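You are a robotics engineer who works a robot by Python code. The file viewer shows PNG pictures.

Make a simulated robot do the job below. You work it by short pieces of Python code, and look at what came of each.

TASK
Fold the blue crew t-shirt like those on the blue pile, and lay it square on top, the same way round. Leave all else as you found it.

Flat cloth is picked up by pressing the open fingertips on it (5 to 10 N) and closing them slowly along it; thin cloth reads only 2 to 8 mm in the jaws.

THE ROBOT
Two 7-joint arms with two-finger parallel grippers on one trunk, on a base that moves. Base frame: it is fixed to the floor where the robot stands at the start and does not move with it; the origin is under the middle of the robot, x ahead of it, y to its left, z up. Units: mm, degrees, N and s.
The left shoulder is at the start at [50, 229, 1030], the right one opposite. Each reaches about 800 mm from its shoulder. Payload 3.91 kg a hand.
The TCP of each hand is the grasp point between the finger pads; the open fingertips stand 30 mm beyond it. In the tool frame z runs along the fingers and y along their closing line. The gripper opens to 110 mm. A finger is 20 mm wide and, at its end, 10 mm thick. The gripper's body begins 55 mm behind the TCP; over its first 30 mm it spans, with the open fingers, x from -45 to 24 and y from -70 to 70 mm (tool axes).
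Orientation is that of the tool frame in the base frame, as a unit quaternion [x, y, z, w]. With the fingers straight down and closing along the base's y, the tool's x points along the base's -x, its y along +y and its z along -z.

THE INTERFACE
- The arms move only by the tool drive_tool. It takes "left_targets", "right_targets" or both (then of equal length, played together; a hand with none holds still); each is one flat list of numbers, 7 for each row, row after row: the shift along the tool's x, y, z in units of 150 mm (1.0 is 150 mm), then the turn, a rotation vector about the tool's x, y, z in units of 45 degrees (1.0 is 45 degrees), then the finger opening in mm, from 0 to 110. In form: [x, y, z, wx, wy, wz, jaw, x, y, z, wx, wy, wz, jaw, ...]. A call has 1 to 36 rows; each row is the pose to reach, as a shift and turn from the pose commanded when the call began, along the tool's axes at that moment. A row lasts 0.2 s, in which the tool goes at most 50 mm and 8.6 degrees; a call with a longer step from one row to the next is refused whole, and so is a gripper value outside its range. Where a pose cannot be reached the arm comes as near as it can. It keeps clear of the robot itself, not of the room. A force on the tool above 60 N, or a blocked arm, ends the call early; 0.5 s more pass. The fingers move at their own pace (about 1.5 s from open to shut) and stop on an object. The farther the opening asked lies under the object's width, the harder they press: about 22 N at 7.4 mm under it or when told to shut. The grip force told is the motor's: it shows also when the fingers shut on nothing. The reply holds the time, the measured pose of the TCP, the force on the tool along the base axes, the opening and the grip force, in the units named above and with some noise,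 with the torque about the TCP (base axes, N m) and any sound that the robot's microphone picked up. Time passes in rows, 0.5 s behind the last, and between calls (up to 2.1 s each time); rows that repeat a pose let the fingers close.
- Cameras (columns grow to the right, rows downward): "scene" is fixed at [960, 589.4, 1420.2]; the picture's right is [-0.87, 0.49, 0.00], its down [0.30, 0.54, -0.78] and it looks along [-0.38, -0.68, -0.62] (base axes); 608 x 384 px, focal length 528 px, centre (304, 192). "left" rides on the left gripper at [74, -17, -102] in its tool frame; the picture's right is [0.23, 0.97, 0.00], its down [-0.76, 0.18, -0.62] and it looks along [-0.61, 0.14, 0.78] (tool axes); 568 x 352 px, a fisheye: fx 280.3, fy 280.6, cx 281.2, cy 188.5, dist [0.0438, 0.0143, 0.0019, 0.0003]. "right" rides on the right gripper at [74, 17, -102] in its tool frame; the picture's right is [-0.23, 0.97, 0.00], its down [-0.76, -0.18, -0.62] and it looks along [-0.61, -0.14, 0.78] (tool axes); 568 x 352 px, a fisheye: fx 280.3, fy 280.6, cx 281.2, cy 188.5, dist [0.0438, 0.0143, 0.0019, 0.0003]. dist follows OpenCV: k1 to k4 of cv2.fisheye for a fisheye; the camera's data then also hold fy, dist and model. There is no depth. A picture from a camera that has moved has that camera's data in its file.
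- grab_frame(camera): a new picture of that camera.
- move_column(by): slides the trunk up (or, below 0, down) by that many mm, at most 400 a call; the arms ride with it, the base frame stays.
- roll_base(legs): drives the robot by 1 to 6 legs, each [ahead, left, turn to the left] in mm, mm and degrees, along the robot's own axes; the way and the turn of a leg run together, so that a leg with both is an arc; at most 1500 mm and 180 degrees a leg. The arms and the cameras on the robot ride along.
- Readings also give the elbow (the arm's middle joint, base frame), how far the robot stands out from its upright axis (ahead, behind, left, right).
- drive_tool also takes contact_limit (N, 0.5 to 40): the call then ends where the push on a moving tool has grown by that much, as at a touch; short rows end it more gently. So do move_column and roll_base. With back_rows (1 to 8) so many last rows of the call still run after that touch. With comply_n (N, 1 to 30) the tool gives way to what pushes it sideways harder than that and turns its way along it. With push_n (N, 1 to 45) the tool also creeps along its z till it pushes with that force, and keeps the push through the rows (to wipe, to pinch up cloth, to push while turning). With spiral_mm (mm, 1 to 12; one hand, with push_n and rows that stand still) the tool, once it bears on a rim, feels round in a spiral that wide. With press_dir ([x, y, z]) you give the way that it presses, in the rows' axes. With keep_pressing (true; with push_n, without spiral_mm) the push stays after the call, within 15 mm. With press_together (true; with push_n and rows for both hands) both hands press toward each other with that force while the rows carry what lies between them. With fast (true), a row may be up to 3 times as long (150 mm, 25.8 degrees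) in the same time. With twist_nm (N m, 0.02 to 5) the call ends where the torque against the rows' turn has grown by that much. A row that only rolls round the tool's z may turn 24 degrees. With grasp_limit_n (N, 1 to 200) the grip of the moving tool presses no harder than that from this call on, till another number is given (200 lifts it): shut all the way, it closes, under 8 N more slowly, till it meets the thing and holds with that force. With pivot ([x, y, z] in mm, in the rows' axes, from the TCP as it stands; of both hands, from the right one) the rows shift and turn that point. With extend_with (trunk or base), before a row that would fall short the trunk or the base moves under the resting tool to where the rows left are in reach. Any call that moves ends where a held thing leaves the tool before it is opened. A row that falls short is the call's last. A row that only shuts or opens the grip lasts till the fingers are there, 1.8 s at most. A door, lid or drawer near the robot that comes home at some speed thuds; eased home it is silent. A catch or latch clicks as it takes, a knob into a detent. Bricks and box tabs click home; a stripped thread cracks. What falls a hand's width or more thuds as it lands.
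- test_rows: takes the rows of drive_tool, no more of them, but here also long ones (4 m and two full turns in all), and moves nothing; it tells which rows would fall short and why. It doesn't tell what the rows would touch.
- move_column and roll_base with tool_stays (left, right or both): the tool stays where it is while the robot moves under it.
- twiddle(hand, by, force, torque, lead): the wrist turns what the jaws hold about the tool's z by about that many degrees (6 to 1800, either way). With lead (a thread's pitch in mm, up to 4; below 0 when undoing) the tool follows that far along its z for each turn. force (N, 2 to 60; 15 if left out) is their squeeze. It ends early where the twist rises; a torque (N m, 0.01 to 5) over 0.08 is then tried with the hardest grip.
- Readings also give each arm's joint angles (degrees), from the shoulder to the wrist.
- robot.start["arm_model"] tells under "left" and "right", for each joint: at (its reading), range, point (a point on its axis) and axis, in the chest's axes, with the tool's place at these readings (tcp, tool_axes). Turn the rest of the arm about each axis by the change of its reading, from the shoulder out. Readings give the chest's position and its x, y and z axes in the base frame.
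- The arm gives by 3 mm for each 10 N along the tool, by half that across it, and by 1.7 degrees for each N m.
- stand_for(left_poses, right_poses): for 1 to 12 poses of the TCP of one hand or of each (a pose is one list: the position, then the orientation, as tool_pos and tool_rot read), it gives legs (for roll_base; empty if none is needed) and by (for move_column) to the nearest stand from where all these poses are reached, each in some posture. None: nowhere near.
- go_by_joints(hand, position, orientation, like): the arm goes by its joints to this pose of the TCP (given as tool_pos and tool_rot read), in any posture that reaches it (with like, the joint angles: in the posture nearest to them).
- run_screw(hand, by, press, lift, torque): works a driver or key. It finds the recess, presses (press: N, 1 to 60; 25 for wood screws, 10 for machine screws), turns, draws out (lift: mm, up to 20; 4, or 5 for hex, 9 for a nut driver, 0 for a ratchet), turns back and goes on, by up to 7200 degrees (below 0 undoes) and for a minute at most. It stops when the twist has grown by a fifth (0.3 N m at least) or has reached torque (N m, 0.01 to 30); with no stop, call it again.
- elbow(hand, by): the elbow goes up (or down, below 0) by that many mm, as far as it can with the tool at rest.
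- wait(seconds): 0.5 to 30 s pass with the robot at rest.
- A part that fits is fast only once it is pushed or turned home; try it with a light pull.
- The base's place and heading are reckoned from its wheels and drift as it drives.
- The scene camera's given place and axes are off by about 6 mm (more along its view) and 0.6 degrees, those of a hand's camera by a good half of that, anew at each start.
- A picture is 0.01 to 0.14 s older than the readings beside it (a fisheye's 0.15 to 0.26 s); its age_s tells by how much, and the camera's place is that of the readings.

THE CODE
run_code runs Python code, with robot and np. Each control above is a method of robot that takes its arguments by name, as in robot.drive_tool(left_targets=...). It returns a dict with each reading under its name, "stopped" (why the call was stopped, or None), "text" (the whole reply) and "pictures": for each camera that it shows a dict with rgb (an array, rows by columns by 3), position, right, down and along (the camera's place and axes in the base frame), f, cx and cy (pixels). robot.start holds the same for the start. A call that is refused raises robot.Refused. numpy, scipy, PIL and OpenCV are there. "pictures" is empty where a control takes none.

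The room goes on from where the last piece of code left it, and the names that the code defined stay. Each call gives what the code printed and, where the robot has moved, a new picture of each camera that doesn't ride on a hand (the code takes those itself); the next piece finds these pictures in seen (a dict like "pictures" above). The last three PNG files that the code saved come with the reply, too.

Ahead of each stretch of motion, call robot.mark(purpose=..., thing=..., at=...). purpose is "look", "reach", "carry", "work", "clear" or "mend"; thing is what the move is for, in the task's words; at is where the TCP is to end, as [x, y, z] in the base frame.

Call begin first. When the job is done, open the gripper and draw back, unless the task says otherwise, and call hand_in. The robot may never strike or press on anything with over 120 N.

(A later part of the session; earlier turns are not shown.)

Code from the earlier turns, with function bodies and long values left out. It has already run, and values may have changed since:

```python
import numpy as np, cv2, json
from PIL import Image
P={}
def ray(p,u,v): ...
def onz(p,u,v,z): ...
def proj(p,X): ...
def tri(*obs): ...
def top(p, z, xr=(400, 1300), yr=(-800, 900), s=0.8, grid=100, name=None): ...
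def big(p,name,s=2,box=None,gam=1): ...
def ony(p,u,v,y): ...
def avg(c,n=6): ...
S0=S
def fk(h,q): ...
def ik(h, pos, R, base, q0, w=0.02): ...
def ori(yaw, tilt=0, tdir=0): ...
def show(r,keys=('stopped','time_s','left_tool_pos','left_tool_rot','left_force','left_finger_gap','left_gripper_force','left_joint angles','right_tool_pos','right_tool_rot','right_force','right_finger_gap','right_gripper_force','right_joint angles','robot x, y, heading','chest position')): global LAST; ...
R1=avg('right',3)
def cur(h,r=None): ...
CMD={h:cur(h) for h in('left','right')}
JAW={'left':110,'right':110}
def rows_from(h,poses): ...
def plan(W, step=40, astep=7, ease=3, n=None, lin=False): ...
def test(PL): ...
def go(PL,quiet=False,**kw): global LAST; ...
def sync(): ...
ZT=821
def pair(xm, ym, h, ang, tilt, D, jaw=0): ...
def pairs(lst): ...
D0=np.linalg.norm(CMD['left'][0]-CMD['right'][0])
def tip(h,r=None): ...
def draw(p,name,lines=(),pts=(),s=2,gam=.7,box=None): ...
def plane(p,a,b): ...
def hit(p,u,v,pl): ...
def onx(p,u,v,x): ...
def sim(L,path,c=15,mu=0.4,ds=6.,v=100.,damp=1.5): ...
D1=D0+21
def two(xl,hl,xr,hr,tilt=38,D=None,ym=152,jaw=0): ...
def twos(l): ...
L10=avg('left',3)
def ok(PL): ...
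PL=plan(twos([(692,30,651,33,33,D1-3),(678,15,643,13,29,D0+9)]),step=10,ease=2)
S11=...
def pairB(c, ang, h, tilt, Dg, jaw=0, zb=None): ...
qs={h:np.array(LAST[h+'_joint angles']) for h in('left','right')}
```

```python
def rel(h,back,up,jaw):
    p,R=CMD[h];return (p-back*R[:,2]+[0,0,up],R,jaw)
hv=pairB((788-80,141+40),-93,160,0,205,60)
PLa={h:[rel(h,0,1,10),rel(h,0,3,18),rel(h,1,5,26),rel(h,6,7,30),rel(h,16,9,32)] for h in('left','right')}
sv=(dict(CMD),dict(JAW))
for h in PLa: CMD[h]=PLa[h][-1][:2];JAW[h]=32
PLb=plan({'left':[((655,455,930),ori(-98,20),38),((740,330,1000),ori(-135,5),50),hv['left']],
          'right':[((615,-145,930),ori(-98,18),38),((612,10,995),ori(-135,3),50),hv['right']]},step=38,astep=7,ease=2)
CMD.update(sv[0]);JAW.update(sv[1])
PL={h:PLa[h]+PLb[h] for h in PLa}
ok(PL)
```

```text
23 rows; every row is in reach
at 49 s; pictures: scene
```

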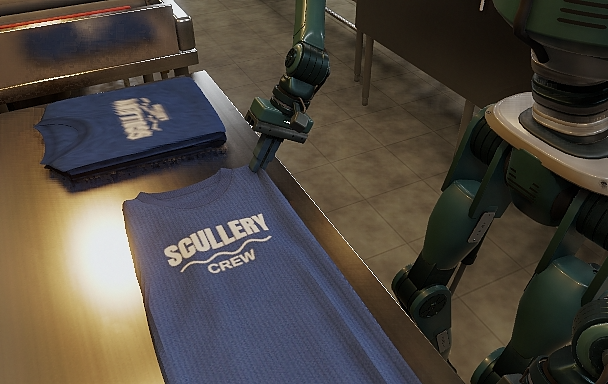

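```python
robot.mark(purpose='clear',thing='blue crew t-shirt',at=[648,464,900])
PLa={h:[rel(h,0,1,10),rel(h,0,3,18),rel(h,1,5,26),rel(h,6,7,30),rel(h,16,9,34),rel(h,28,14,38),rel(h,36,22,42)] for h in('left','right')}
if ok(PLa):
    r=go(PLa)
    L12=avg('left',1);R12=avg('right',1);S12=avg('scene',2)
    top(S12,ZT+7,xr=(580,1000),yr=(-300,400),s=1.7,grid=50,name='a.png');draw(R12,'b.png');draw(L12,'c.png')
```

```text
7 rows; every row is in reach
time_s: 50.6
left_tool_pos: [645.9, 463.4, 911.9]
left_tool_rot: [0.703, 0.665, 0.173, 0.183]
left_force: [0.0, 0.0, 0.3]
left_wrist_torque: [0.02, -0.03, -0.03]
left_finger_gap: 41.3
left_gripper_force: 0.0
left_joint angles: [51.3, 75.9, -82.3, 120.3, 39.5, -50.9, -31.5]
left_elbow: [351.8, 664.2, 1192.3]
right_tool_pos: [610.2, -155.9, 913.7]
right_tool_rot: [0.701, 0.667, 0.172, 0.182]
right_force: [0.4, 0.1, -0.9]
right_wrist_torque: [0.0, -0.01, 0.02]
right_finger_gap: 42.3
right_gripper_force: 0.1
right_joint angles: [55.8, 74.6, -91.3, 128.6, -149.9, 59.2, -14.3]
right_elbow: [361.8, -381.5, 1191.4]
left joints allow a turn about the tool's z of: [150.0, -210.0]
right joints allow a turn about the tool's z of: [190.0, -180.0]
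trunk travel left (down, up): [-470.0, 33.0]
robot x, y, heading: [229.6, 142.6, 0.1]
stands out: [459.0, 295.0, 589.0, 584.0]
chest position: [228.5, 139.8, 1250.0]
chest axes: [[1.0, 0.0007, 0.0], [-0.0007, 1.0, 0.0], [0.0, 0.0, 1.0]]
at 51 s; pictures: scene, a.png, b.png, c.png
```

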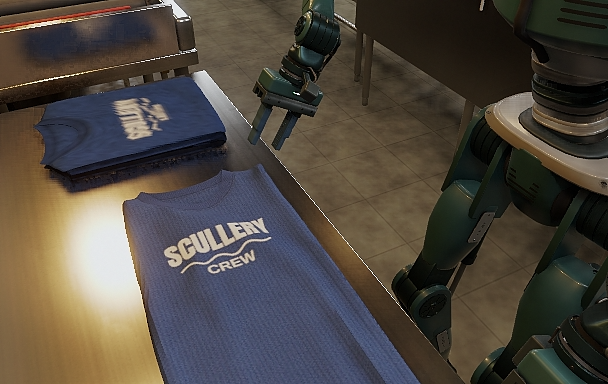

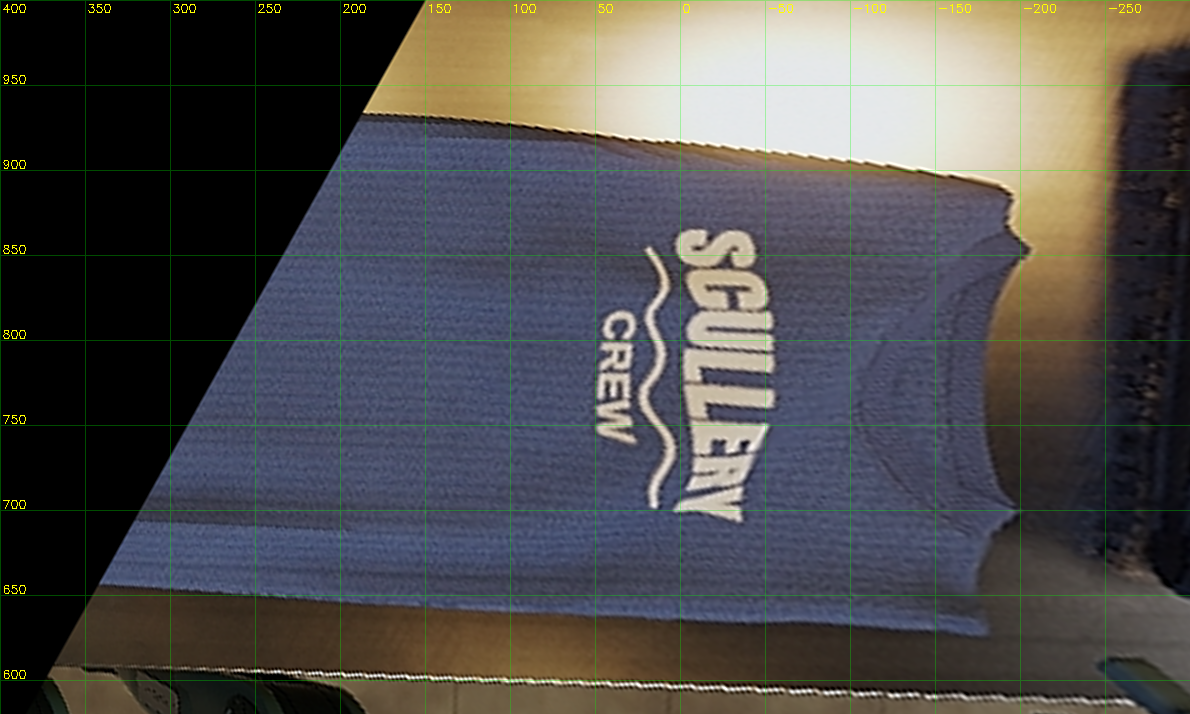

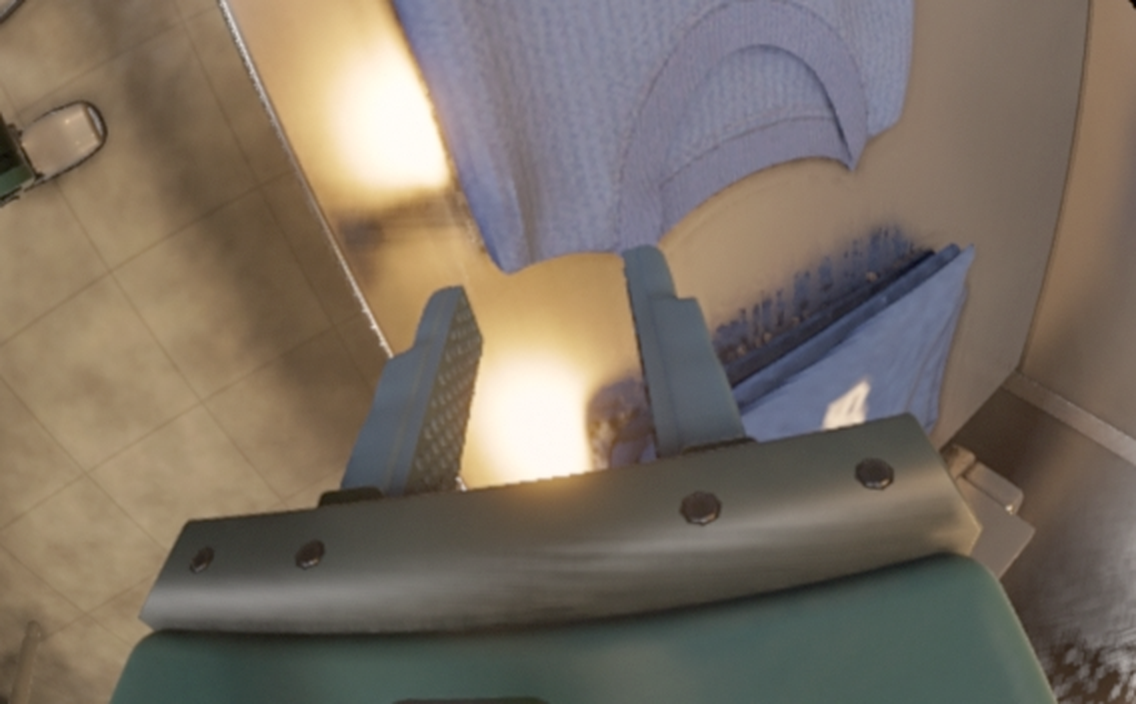

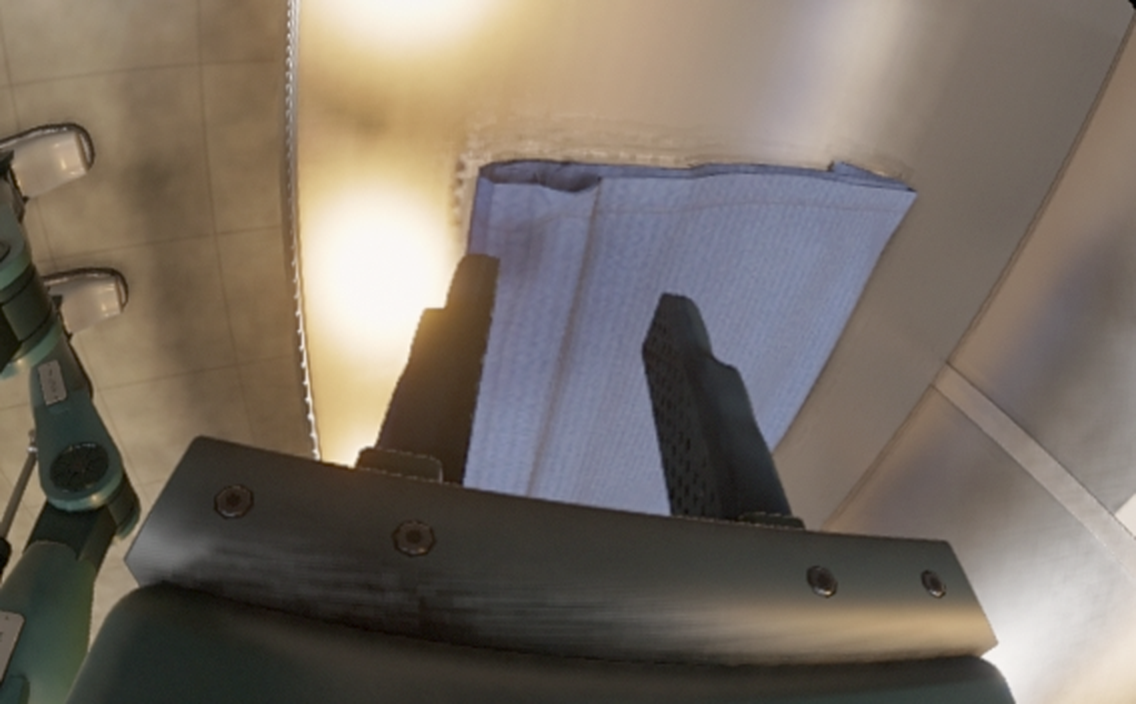

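```python
print('hem',onz(L12,482/2,168/2,ZT+6).round(),onz(L12,916/2,191/2,ZT+5).round(),onz(L12,700/2,168/2,ZT+4).round())
print('collar',onz(R12,852/2,169/2,ZT+3).round(),onz(R12,508/2,272/2,ZT+6).round(),onz(R12,897/2,120/2,ZT+5).round())
PL=plan({'left':[((725,340,985),ori(-133,10),52),hv['left']],
          'right':[((608,0,985),ori(-133,8),52),hv['right']]},step=38,astep=7,ease=2)
if ok(PL):
    robot.mark(purpose='reach',thing='blue crew t-shirt',at=[890,136,856])
    r=go(PL,quiet=True);print(r['stopped'])
    r=robot.roll_base(legs=[[80,-40,0]]);show(r);sync()
    L13=avg('left',2);R13=avg('right',2)
    draw(R13,'b.png');draw(L13,'c.png')
    top(L13,ZT+7,xr=(580,1000),yr=(-300,550),s=1.4,grid=50,name='a.png')
```

```text
hem [658. 476. 827.] [973. 472. 826.] [759. 475. 825.]
collar [ 838. -212.  824.] [ 629. -175.  827.] [ 884. -195.  826.]
17 rows; every row is in reach
None
time_s: 56.3
left_tool_pos: [890.7, 135.2, 1008.3]
left_tool_rot: [1.0, -0.024, 0.002, -0.002]
left_force: [0.6, -0.1, -0.5]
left_wrist_torque: [0.02, -0.02, -0.01]
left_finger_gap: 59.4
left_gripper_force: 0.0
left_joint angles: [82.2, 5.1, -85.1, 50.8, 81.1, -88.3, -137.1]
left_elbow: [666.7, 335.6, 1208.0]
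right_tool_pos: [686.3, 143.8, 1011.8]
right_tool_rot: [1.0, -0.025, 0.001, 0.003]
right_force: [-0.5, 0.2, 0.7]
right_wrist_torque: [0.01, -0.01, 0.04]
right_finger_gap: 59.5
right_gripper_force: 0.1
right_joint angles: [72.8, 7.5, -81.0, 97.7, -106.2, 98.9, 90.6]
right_elbow: [657.2, -151.5, 1162.9]
trunk travel left (down, up): [-471.0, 32.0]
robot x, y, heading: [306.0, 99.8, 0.1]
stands out: [684.0, 295.0, 302.0, 300.0]
chest position: [308.3, 99.9, 1250.1]
chest axes: [[1.0, 0.0, -0.0007], [0.0, 1.0, 0.0003], [0.0007, -0.0003, 1.0]]
at 56 s; pictures: scene, b.png, c.png, a.png
```

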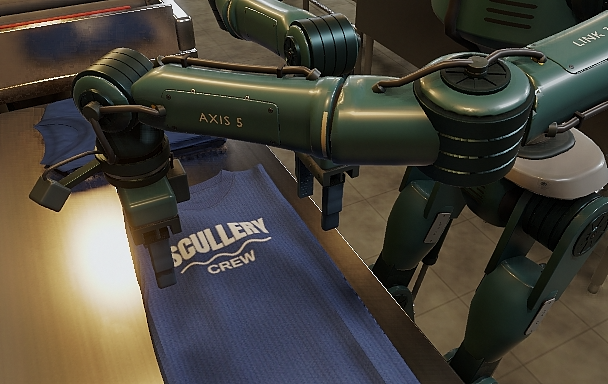

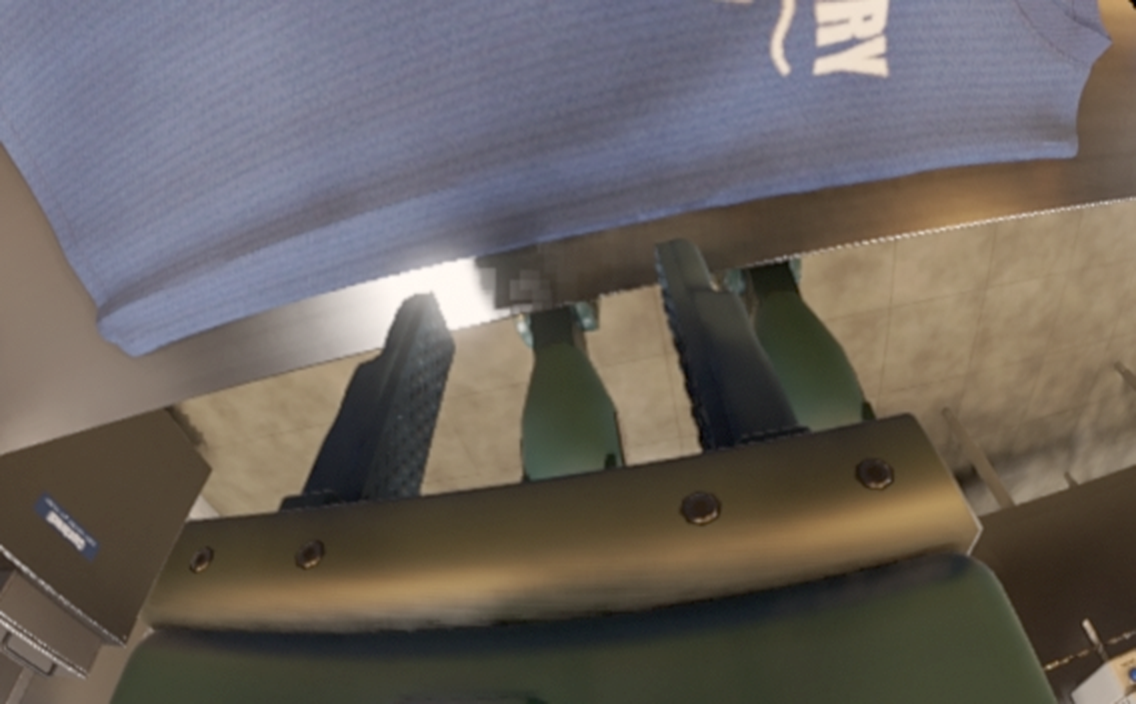

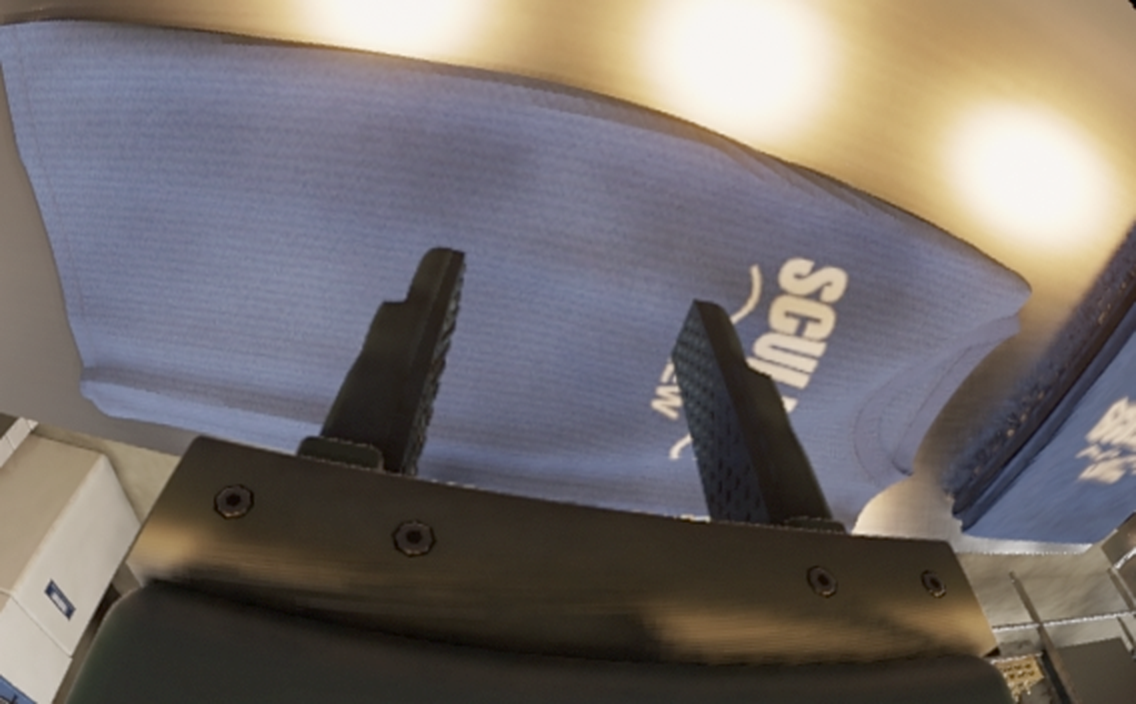

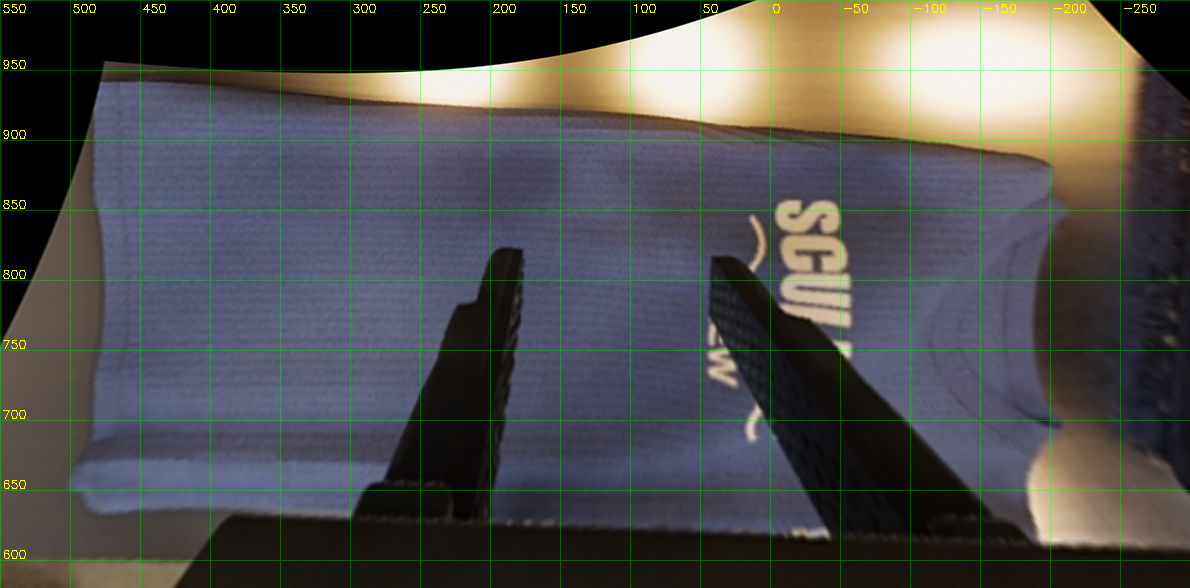

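```python
S13=seen['scene']
a=top(R13,ZT+7,xr=(580,800),yr=(-300,550),s=1.4,grid=50);b=top(S13,ZT+7,xr=(580,1000),yr=(-300,550),s=1.4,grid=50)
Image.fromarray(np.vstack([a,b])).save('a.png')
print(tri((R13,1110/2,41/2),(L13,912/2,471/2)),tri((R13,135/2,356/2),(L13,108/2,414/2)),tri((R13,98/2,323/2),(L13,81/2,385/2)))
```

```text
(array([ 690.8, -214.8,  816.2]), [3.8, 3.8]) (array([658.4, 454.9, 849.2]), [0.9, 0.9]) (array([691.8, 463. , 854. ]), [1.0, 1.0])
at 56 s; pictures: a.png
```

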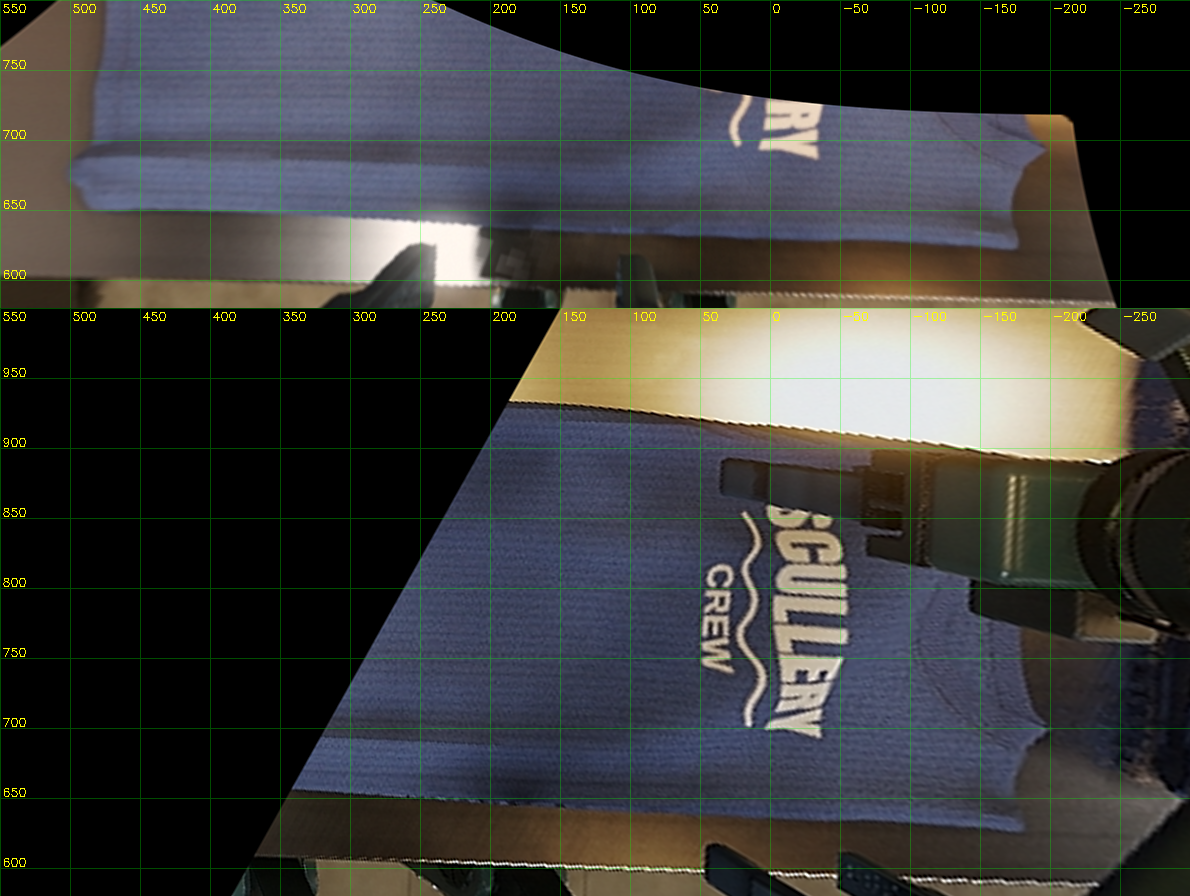

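```python
Dg=202
PL=plan({h:[pairB((783,147),-92,13,0,Dg,66)[h]] for h in('left','right')},step=32,ease=2)
if ok(PL):
    r=go(PL,quiet=True);print(r['stopped'],r['left_tool_pos'],r['right_tool_pos'],r['left_force'],r['right_force'])
    p1=pairB((783,147),-92,9,0,Dg,66);p2=pairB((783,147),-92,5.5,0,Dg,66)
    PL={h:[p1[h]]+[p2[h]]*6 for h in p1}
    r=go(PL,push_n=8)
    L14=avg('left',1);R14=avg('right',1);draw(R14,'b.png');draw(L14,'c.png')
```

```text
7 rows; every row is in reach
None [883.7, 143.0, 864.8] [682.4, 151.4, 864.3] [0.2, -0.7, 0.0] [0.8, 0.7, 0.5]
time_s: 60.1
left_tool_pos: [884.8, 143.4, 854.2]
left_tool_rot: [1.0, -0.019, 0.004, 0.001]
left_force: [-0.9, 0.9, 7.0]
left_mean force: [-0.76, 1.2, 8.71]
left_wrist_torque: [0.01, 0.06, -0.01]
left_finger_gap: 65.4
left_gripper_force: 0.1
left_joint angles: [67.6, -1.4, -87.0, 34.0, 74.0, -73.2, -144.9]
left_elbow: [645.4, 300.0, 1136.7]
right_tool_pos: [681.7, 151.7, 854.5]
right_tool_rot: [1.0, -0.02, 0.002, 0.0]
right_force: [0.8, -1.1, 8.1]
right_mean force: [-0.13, -1.22, 9.43]
right_wrist_torque: [-0.02, -0.01, -0.03]
right_finger_gap: 65.4
right_gripper_force: 0.1
right_joint angles: [59.8, 5.3, -92.9, 84.9, -119.8, 82.5, 84.8]
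right_elbow: [626.3, -139.7, 1091.7]
left joints allow a turn about the tool's z of: [20.0, -320.0]
right joints allow a turn about the tool's z of: [110.0, -260.0]
trunk travel left (down, up): [-471.0, 32.0]
robot x, y, heading: [306.4, 99.6, 0.1]
stands out: [677.0, 295.0, 295.0, 295.0]
chest position: [305.2, 97.9, 1250.3]
chest axes: [[1.0, 0.0, 0.0015], [0.0, 1.0, 0.0002], [-0.0015, -0.0002, 1.0]]
at 60 s; pictures: scene, b.png, c.png
```

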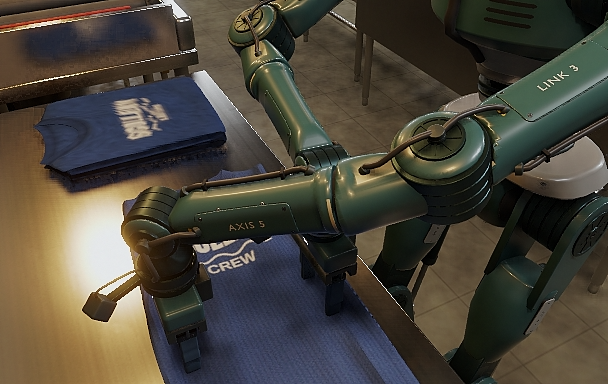

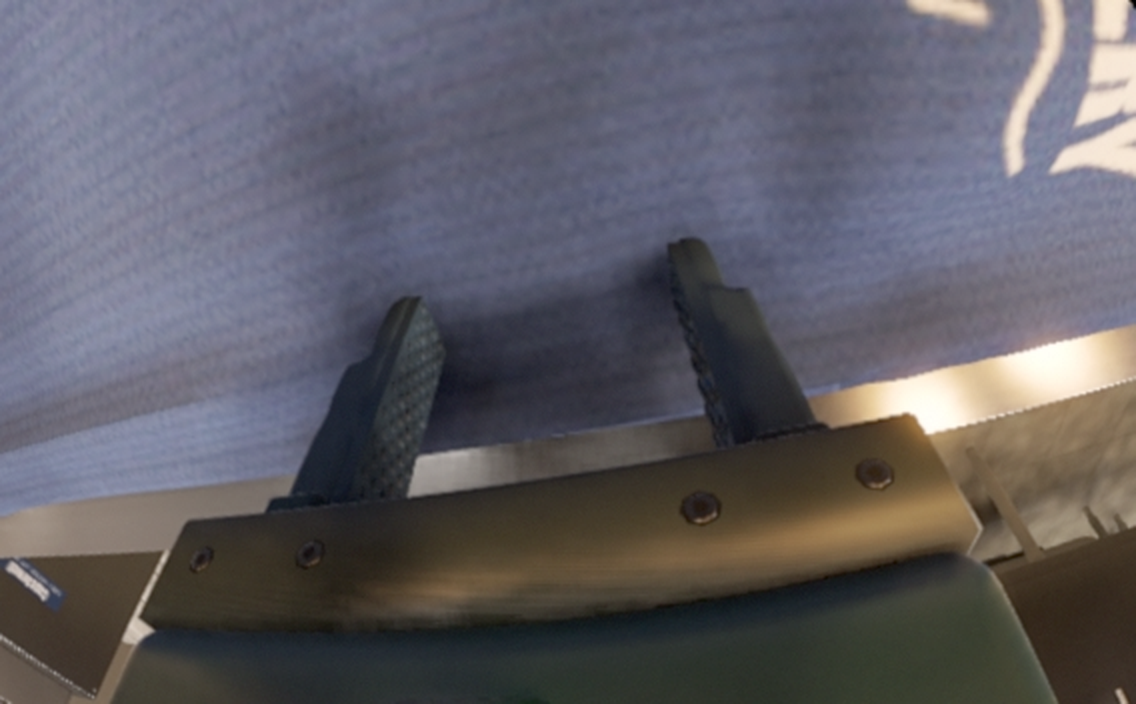

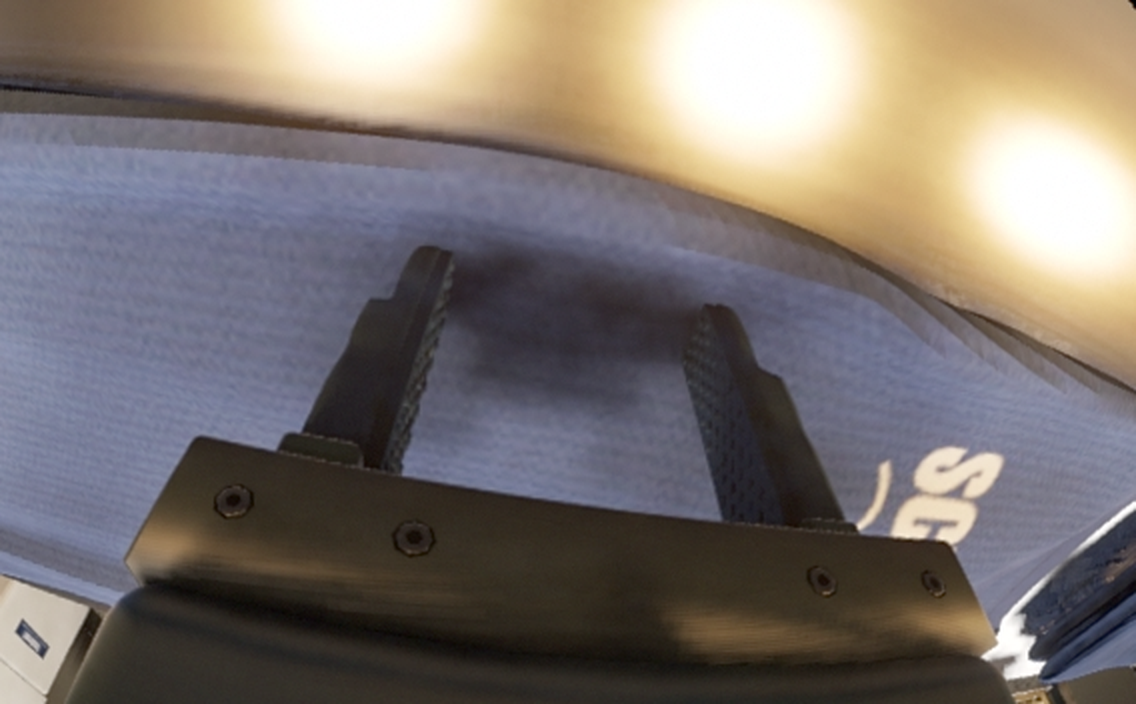

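```python
js=[59,52,45,38,31,24,17,0,0,0]
PL={h:[(CMD[h][0],CMD[h][1],j) for j in js] for h in('left','right')}
r=go(PL,push_n=8)
L15=avg('left',1);R15=avg('right',1);draw(R15,'b.png');draw(L15,'c.png')
```

```text
time_s: 63.4
left_tool_pos: [885.6, 141.8, 855.2]
left_tool_rot: [1.0, -0.016, 0.001, 0.001]
left_force: [-0.5, -0.7, 7.7]
left_mean force: [-0.24, -0.01, 8.05]
left_wrist_torque: [-0.03, 0.04, 0.0]
left_finger_gap: 7.8
left_gripper_force: 16.1
left_joint angles: [67.6, -1.7, -86.5, 33.3, 74.0, -73.6, -145.3]
left_elbow: [645.2, 298.1, 1133.3]
right_tool_pos: [681.2, 153.1, 854.8]
right_tool_rot: [1.0, -0.021, 0.002, -0.002]
right_force: [1.5, 0.6, 8.1]
right_mean force: [0.25, -0.15, 7.81]
right_wrist_torque: [0.02, -0.03, 0.01]
right_finger_gap: 7.8
right_gripper_force: 15.2
right_joint angles: [59.7, 5.4, -92.7, 85.2, -119.9, 82.1, 84.7]
right_elbow: [621.5, -138.1, 1092.4]
left joints allow a turn about the tool's z of: [20.0, -320.0]
right joints allow a turn about the tool's z of: [110.0, -260.0]
trunk travel left (down, up): [-471.0, 32.0]
robot x, y, heading: [306.4, 99.6, 0.1]
stands out: [678.0, 295.0, 295.0, 295.0]
chest position: [305.6, 97.9, 1250.3]
chest axes: [[1.0, 0.0, 0.0011], [0.0, 1.0, 0.0002], [-0.0011, -0.0002, 1.0]]
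at 63 s; pictures: scene, b.png, c.png
```

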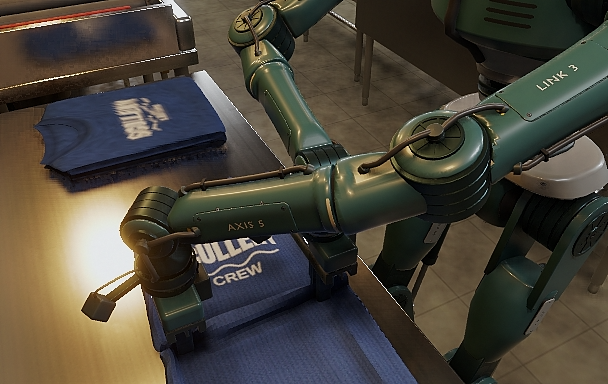

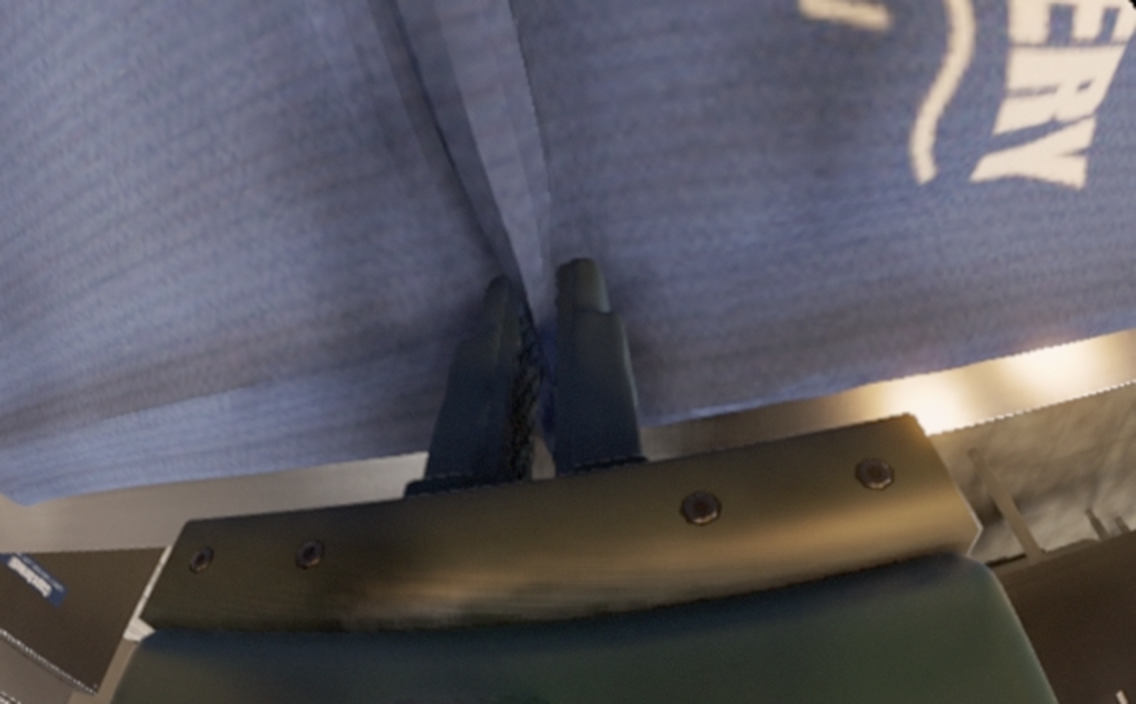

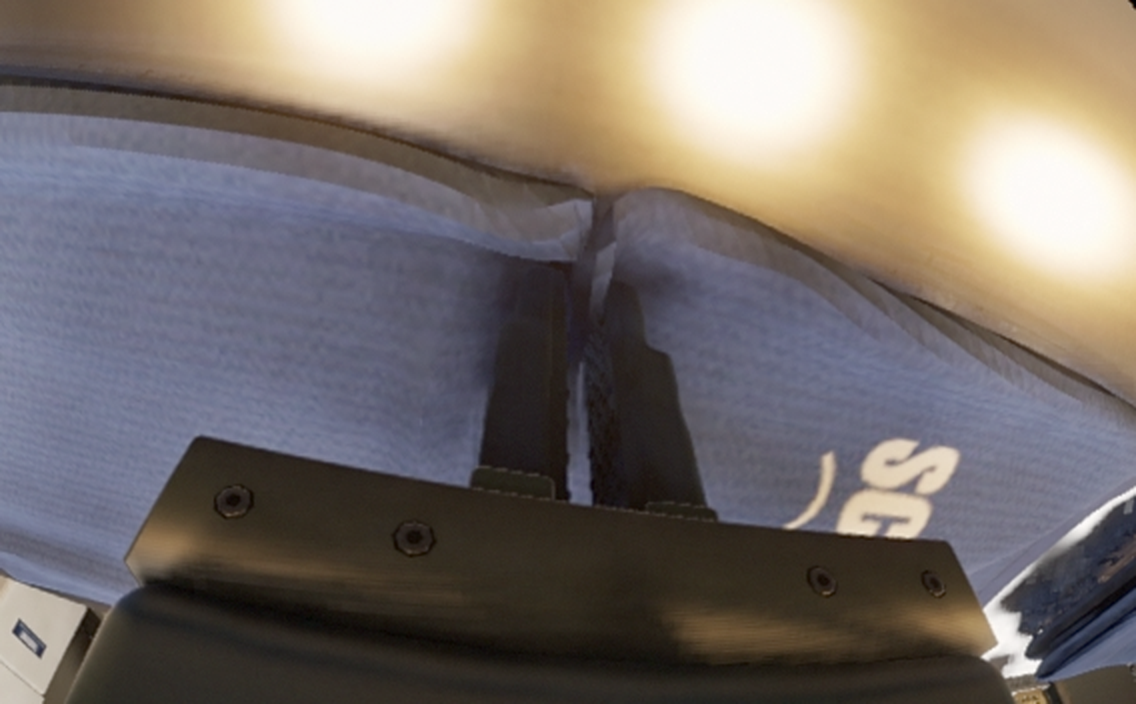

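```python
Dg=207
def pairsB(l):
    ps=[pairB(*a) for a in l];return {h:[p[h] for p in ps] for h in('left','right')}
PL=plan(pairsB([((783.5,147.5),-93,40,0,Dg-1),((783.5,147.5),-93,200,0,Dg),((790,147),-88,350,0,Dg)]),step=24,ease=3)
if ok(PL):
    robot.mark(purpose='work',thing='blue crew t-shirt',at=[893,151,1201])
    r=go(PL)
    L16=avg('left',1);R16=avg('right',1);S16=avg('scene',2);draw(S16,'a.png',gam=.6);draw(R16,'b.png');draw(L16,'c.png')
```

```text
19 rows; every row is in reach
time_s: 67.7
left_tool_pos: [892.9, 151.6, 1196.6]
left_tool_rot: [1.0, 0.017, -0.004, 0.0]
left_force: [-0.1, -0.1, -0.6]
left_wrist_torque: [-0.01, 0.04, 0.0]
left_finger_gap: 7.7
left_gripper_force: 16.1
left_joint angles: [98.7, 3.2, -75.5, 43.9, 85.5, -106.8, -137.0]
left_elbow: [664.1, 327.5, 1300.9]
right_tool_pos: [689.8, 140.7, 1196.2]
right_tool_rot: [1.0, 0.018, -0.002, 0.001]
right_force: [-0.5, 0.6, 0.0]
right_wrist_torque: [-0.05, -0.02, -0.03]
right_finger_gap: 7.7
right_gripper_force: 15.5
right_joint angles: [103.8, 7.4, -80.3, 92.4, -75.4, 100.7, 85.5]
right_elbow: [658.8, -151.4, 1328.0]
left joints allow a turn about the tool's z of: [30.0, -310.0]
right joints allow a turn about the tool's z of: [90.0, -250.0]
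trunk travel left (down, up): [-471.0, 32.0]
robot x, y, heading: [306.4, 99.6, 0.1]
stands out: [686.0, 295.0, 298.0, 304.0]
chest position: [307.9, 98.7, 1250.4]
chest axes: [[1.0, 0.0, 0.0], [0.0, 1.0, 0.0001], [0.0, -0.0001, 1.0]]
at 68 s; pictures: scene, a.png, b.png, c.png
```

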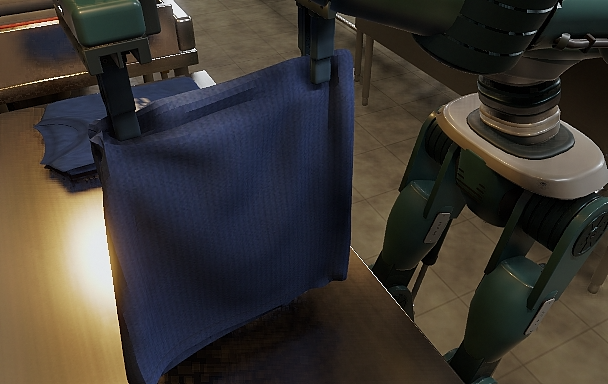

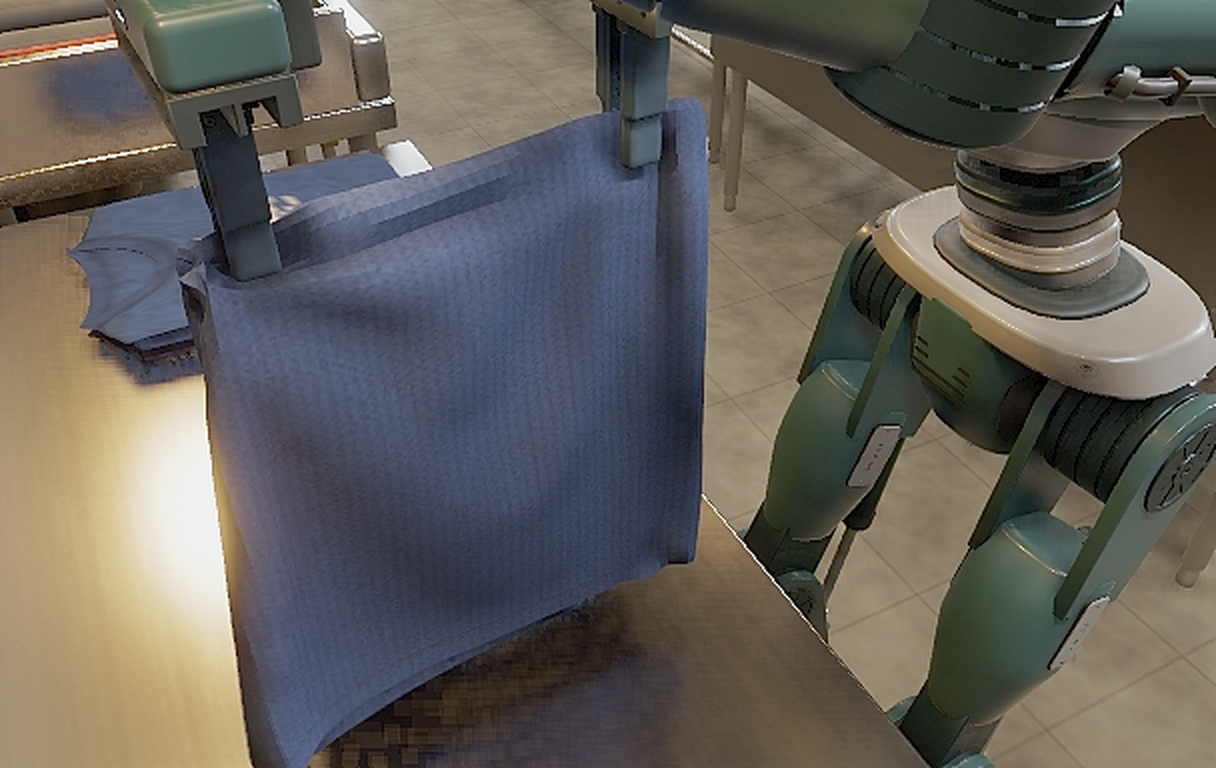

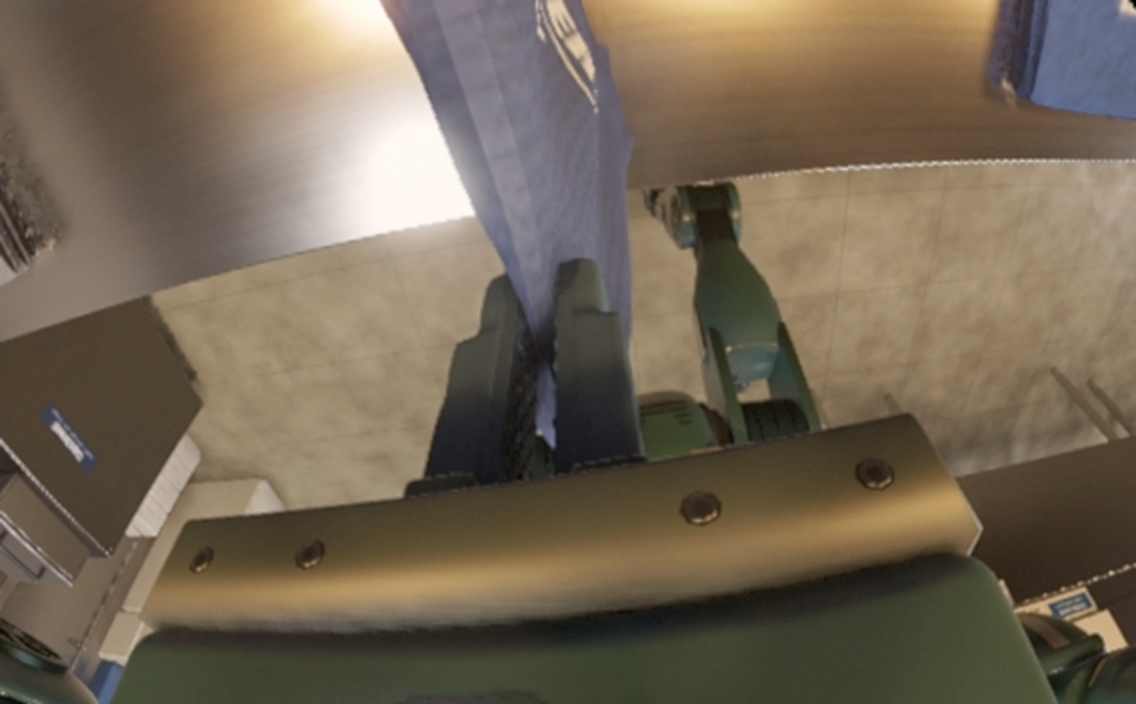

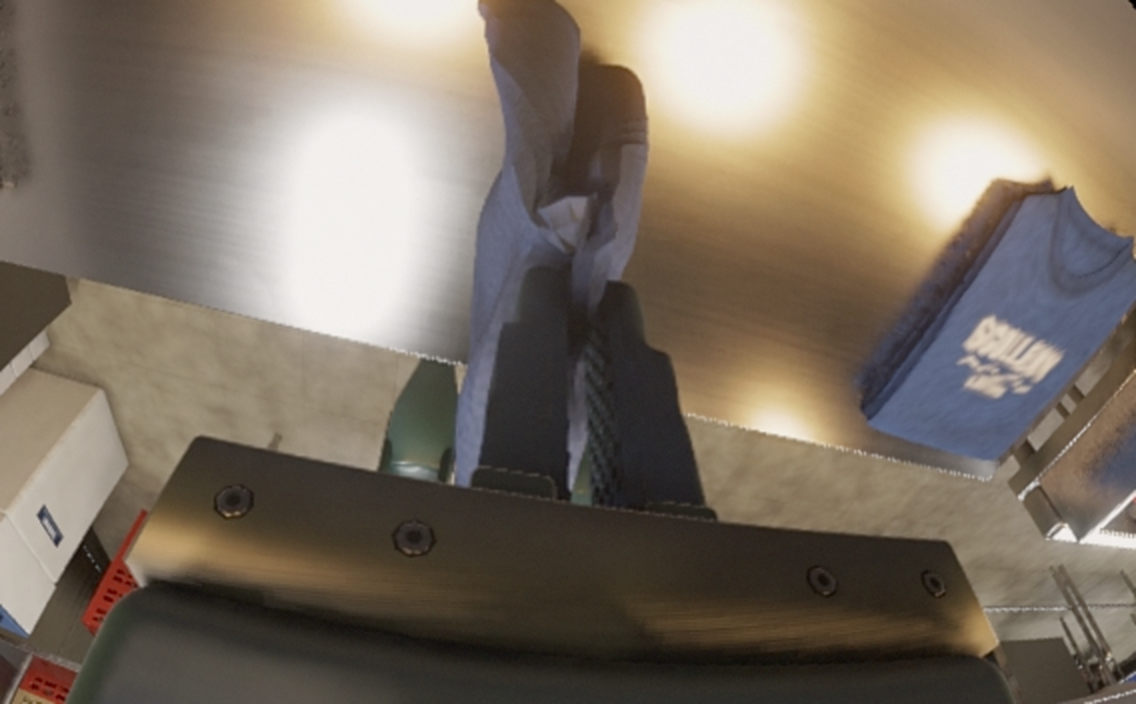

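```python
Dg=210;ZP=851
def yline(x): return -432-(x-640)*0.04
def lay(x,H,tilt,dx=0,dy=0,ang=-2.5,jaw=0): return ((x+dx,yline(x)+dy),ang,H+ZP-ZT,tilt,Dg,jaw)
for by,bx in[(-430,306),(-400,306),(-470,306)]:
  for tl in(35,25):
    dy=99.6-by;dx=306.4-bx
    seq=[((815,140),-72,400,5,Dg),((900,110),-38,415,20,Dg),lay(1040,385,40,dx,dy),lay(1022,345,40,dx,dy),lay(850,180,38,dx,dy),lay(750,90,tl,dx,dy),lay(660,16,tl,dx,dy),lay(640,60,tl,dx,dy)]
    print(by,bx,tl,end=' ');ok(pairsB(seq))
```

```text
-430 306 35 8 rows; every row is in reach
-430 306 25 8 rows; every row is in reach
-400 306 35 8 rows; every row is in reach
-400 306 25 8 rows; every row is in reach
-470 306 35 8 rows; every row is in reach
-470 306 25 8 rows; every row is in reach
at 69 s; pictures: scene
```

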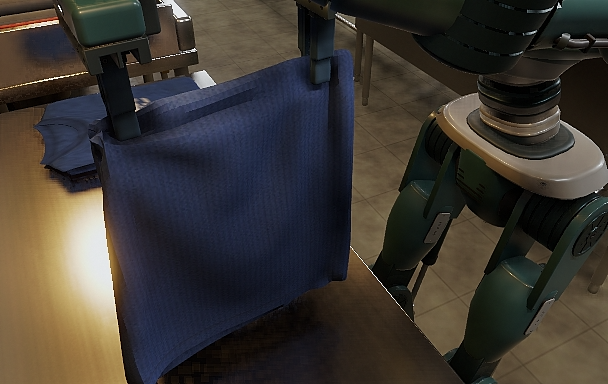

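```python
print('table leg',onz(P['right'],145,102,0).round(),'grill legs',onz(P['right'],33,136,0).round(),onz(P['right'],16,128,0).round())
BY=-410;dy=99.6-BY
PL=plan(pairsB([((812,140),-74,400,5,Dg),((895,108),-38,415,20,Dg),lay(1035,388,40,0,dy)]),step=24,astep=4.5,ease=3)
if ok(PL):
    robot.mark(purpose='carry',thing='blue crew t-shirt',at=[645,-327,893])
    r=go(PL)
    S17=avg('scene',2);draw(S17,'a.png',gam=.6)
```

```text
table leg [ 591. -773.    0.] grill legs [  524. -1577.     0.] [  435. -1676.     0.]
26 rows; every row is in reach
time_s: 74.9
left_tool_pos: [1020.4, 168.6, 1256.5]
left_tool_rot: [0.68, 0.649, 0.237, 0.248]
left_force: [0.5, -0.3, 0.8]
left_wrist_torque: [-0.01, 0.04, -0.05]
left_finger_gap: 7.2
left_gripper_force: 14.3
left_joint angles: [100.4, 5.8, -76.4, 44.0, 63.4, -74.7, -54.2]
left_elbow: [661.0, 338.9, 1311.3]
right_tool_pos: [1012.1, -39.5, 1261.9]
right_tool_rot: [0.679, 0.65, 0.238, 0.246]
right_force: [-0.4, 0.3, -0.9]
right_wrist_torque: [0.04, 0.01, -0.02]
right_finger_gap: 7.3
right_gripper_force: 14.9
right_joint angles: [110.3, 16.1, -98.5, 53.2, -98.5, 68.7, -47.7]
right_elbow: [642.6, -195.0, 1351.8]
left joints allow a turn about the tool's z of: [120.0, -240.0]
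right joints allow a turn about the tool's z of: [220.0, -120.0]
trunk travel left (down, up): [-471.0, 32.0]
robot x, y, heading: [306.4, 99.6, 0.1]
stands out: [742.0, 295.0, 311.0, 363.0]
chest position: [308.0, 98.8, 1250.6]
chest axes: [[1.0, 0.0, -0.0001], [0.0, 1.0, 0.0], [0.0001, 0.0, 1.0]]
at 75 s; pictures: scene, a.png
```

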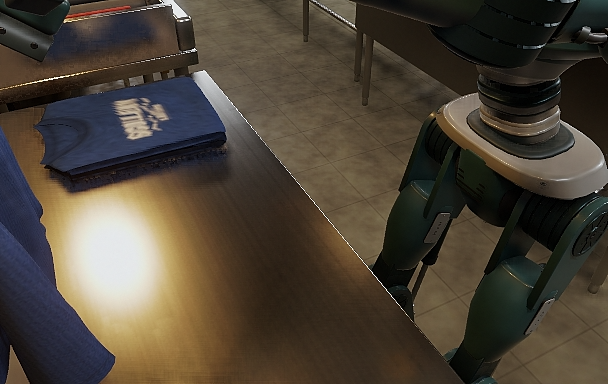

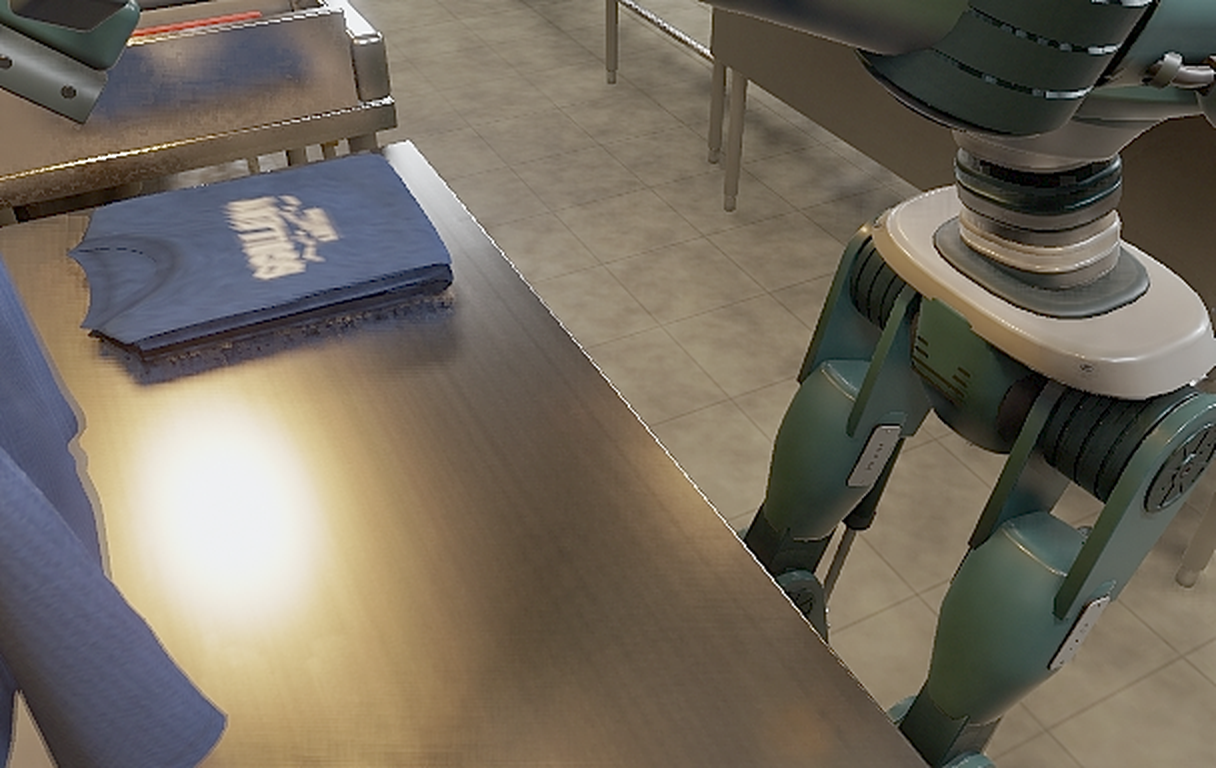

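```python
L17=avg('left',2);R17=avg('right',2);draw(R17,'b.png');draw(L17,'c.png')
```

```text
at 77 s; pictures: b.png, c.png
```

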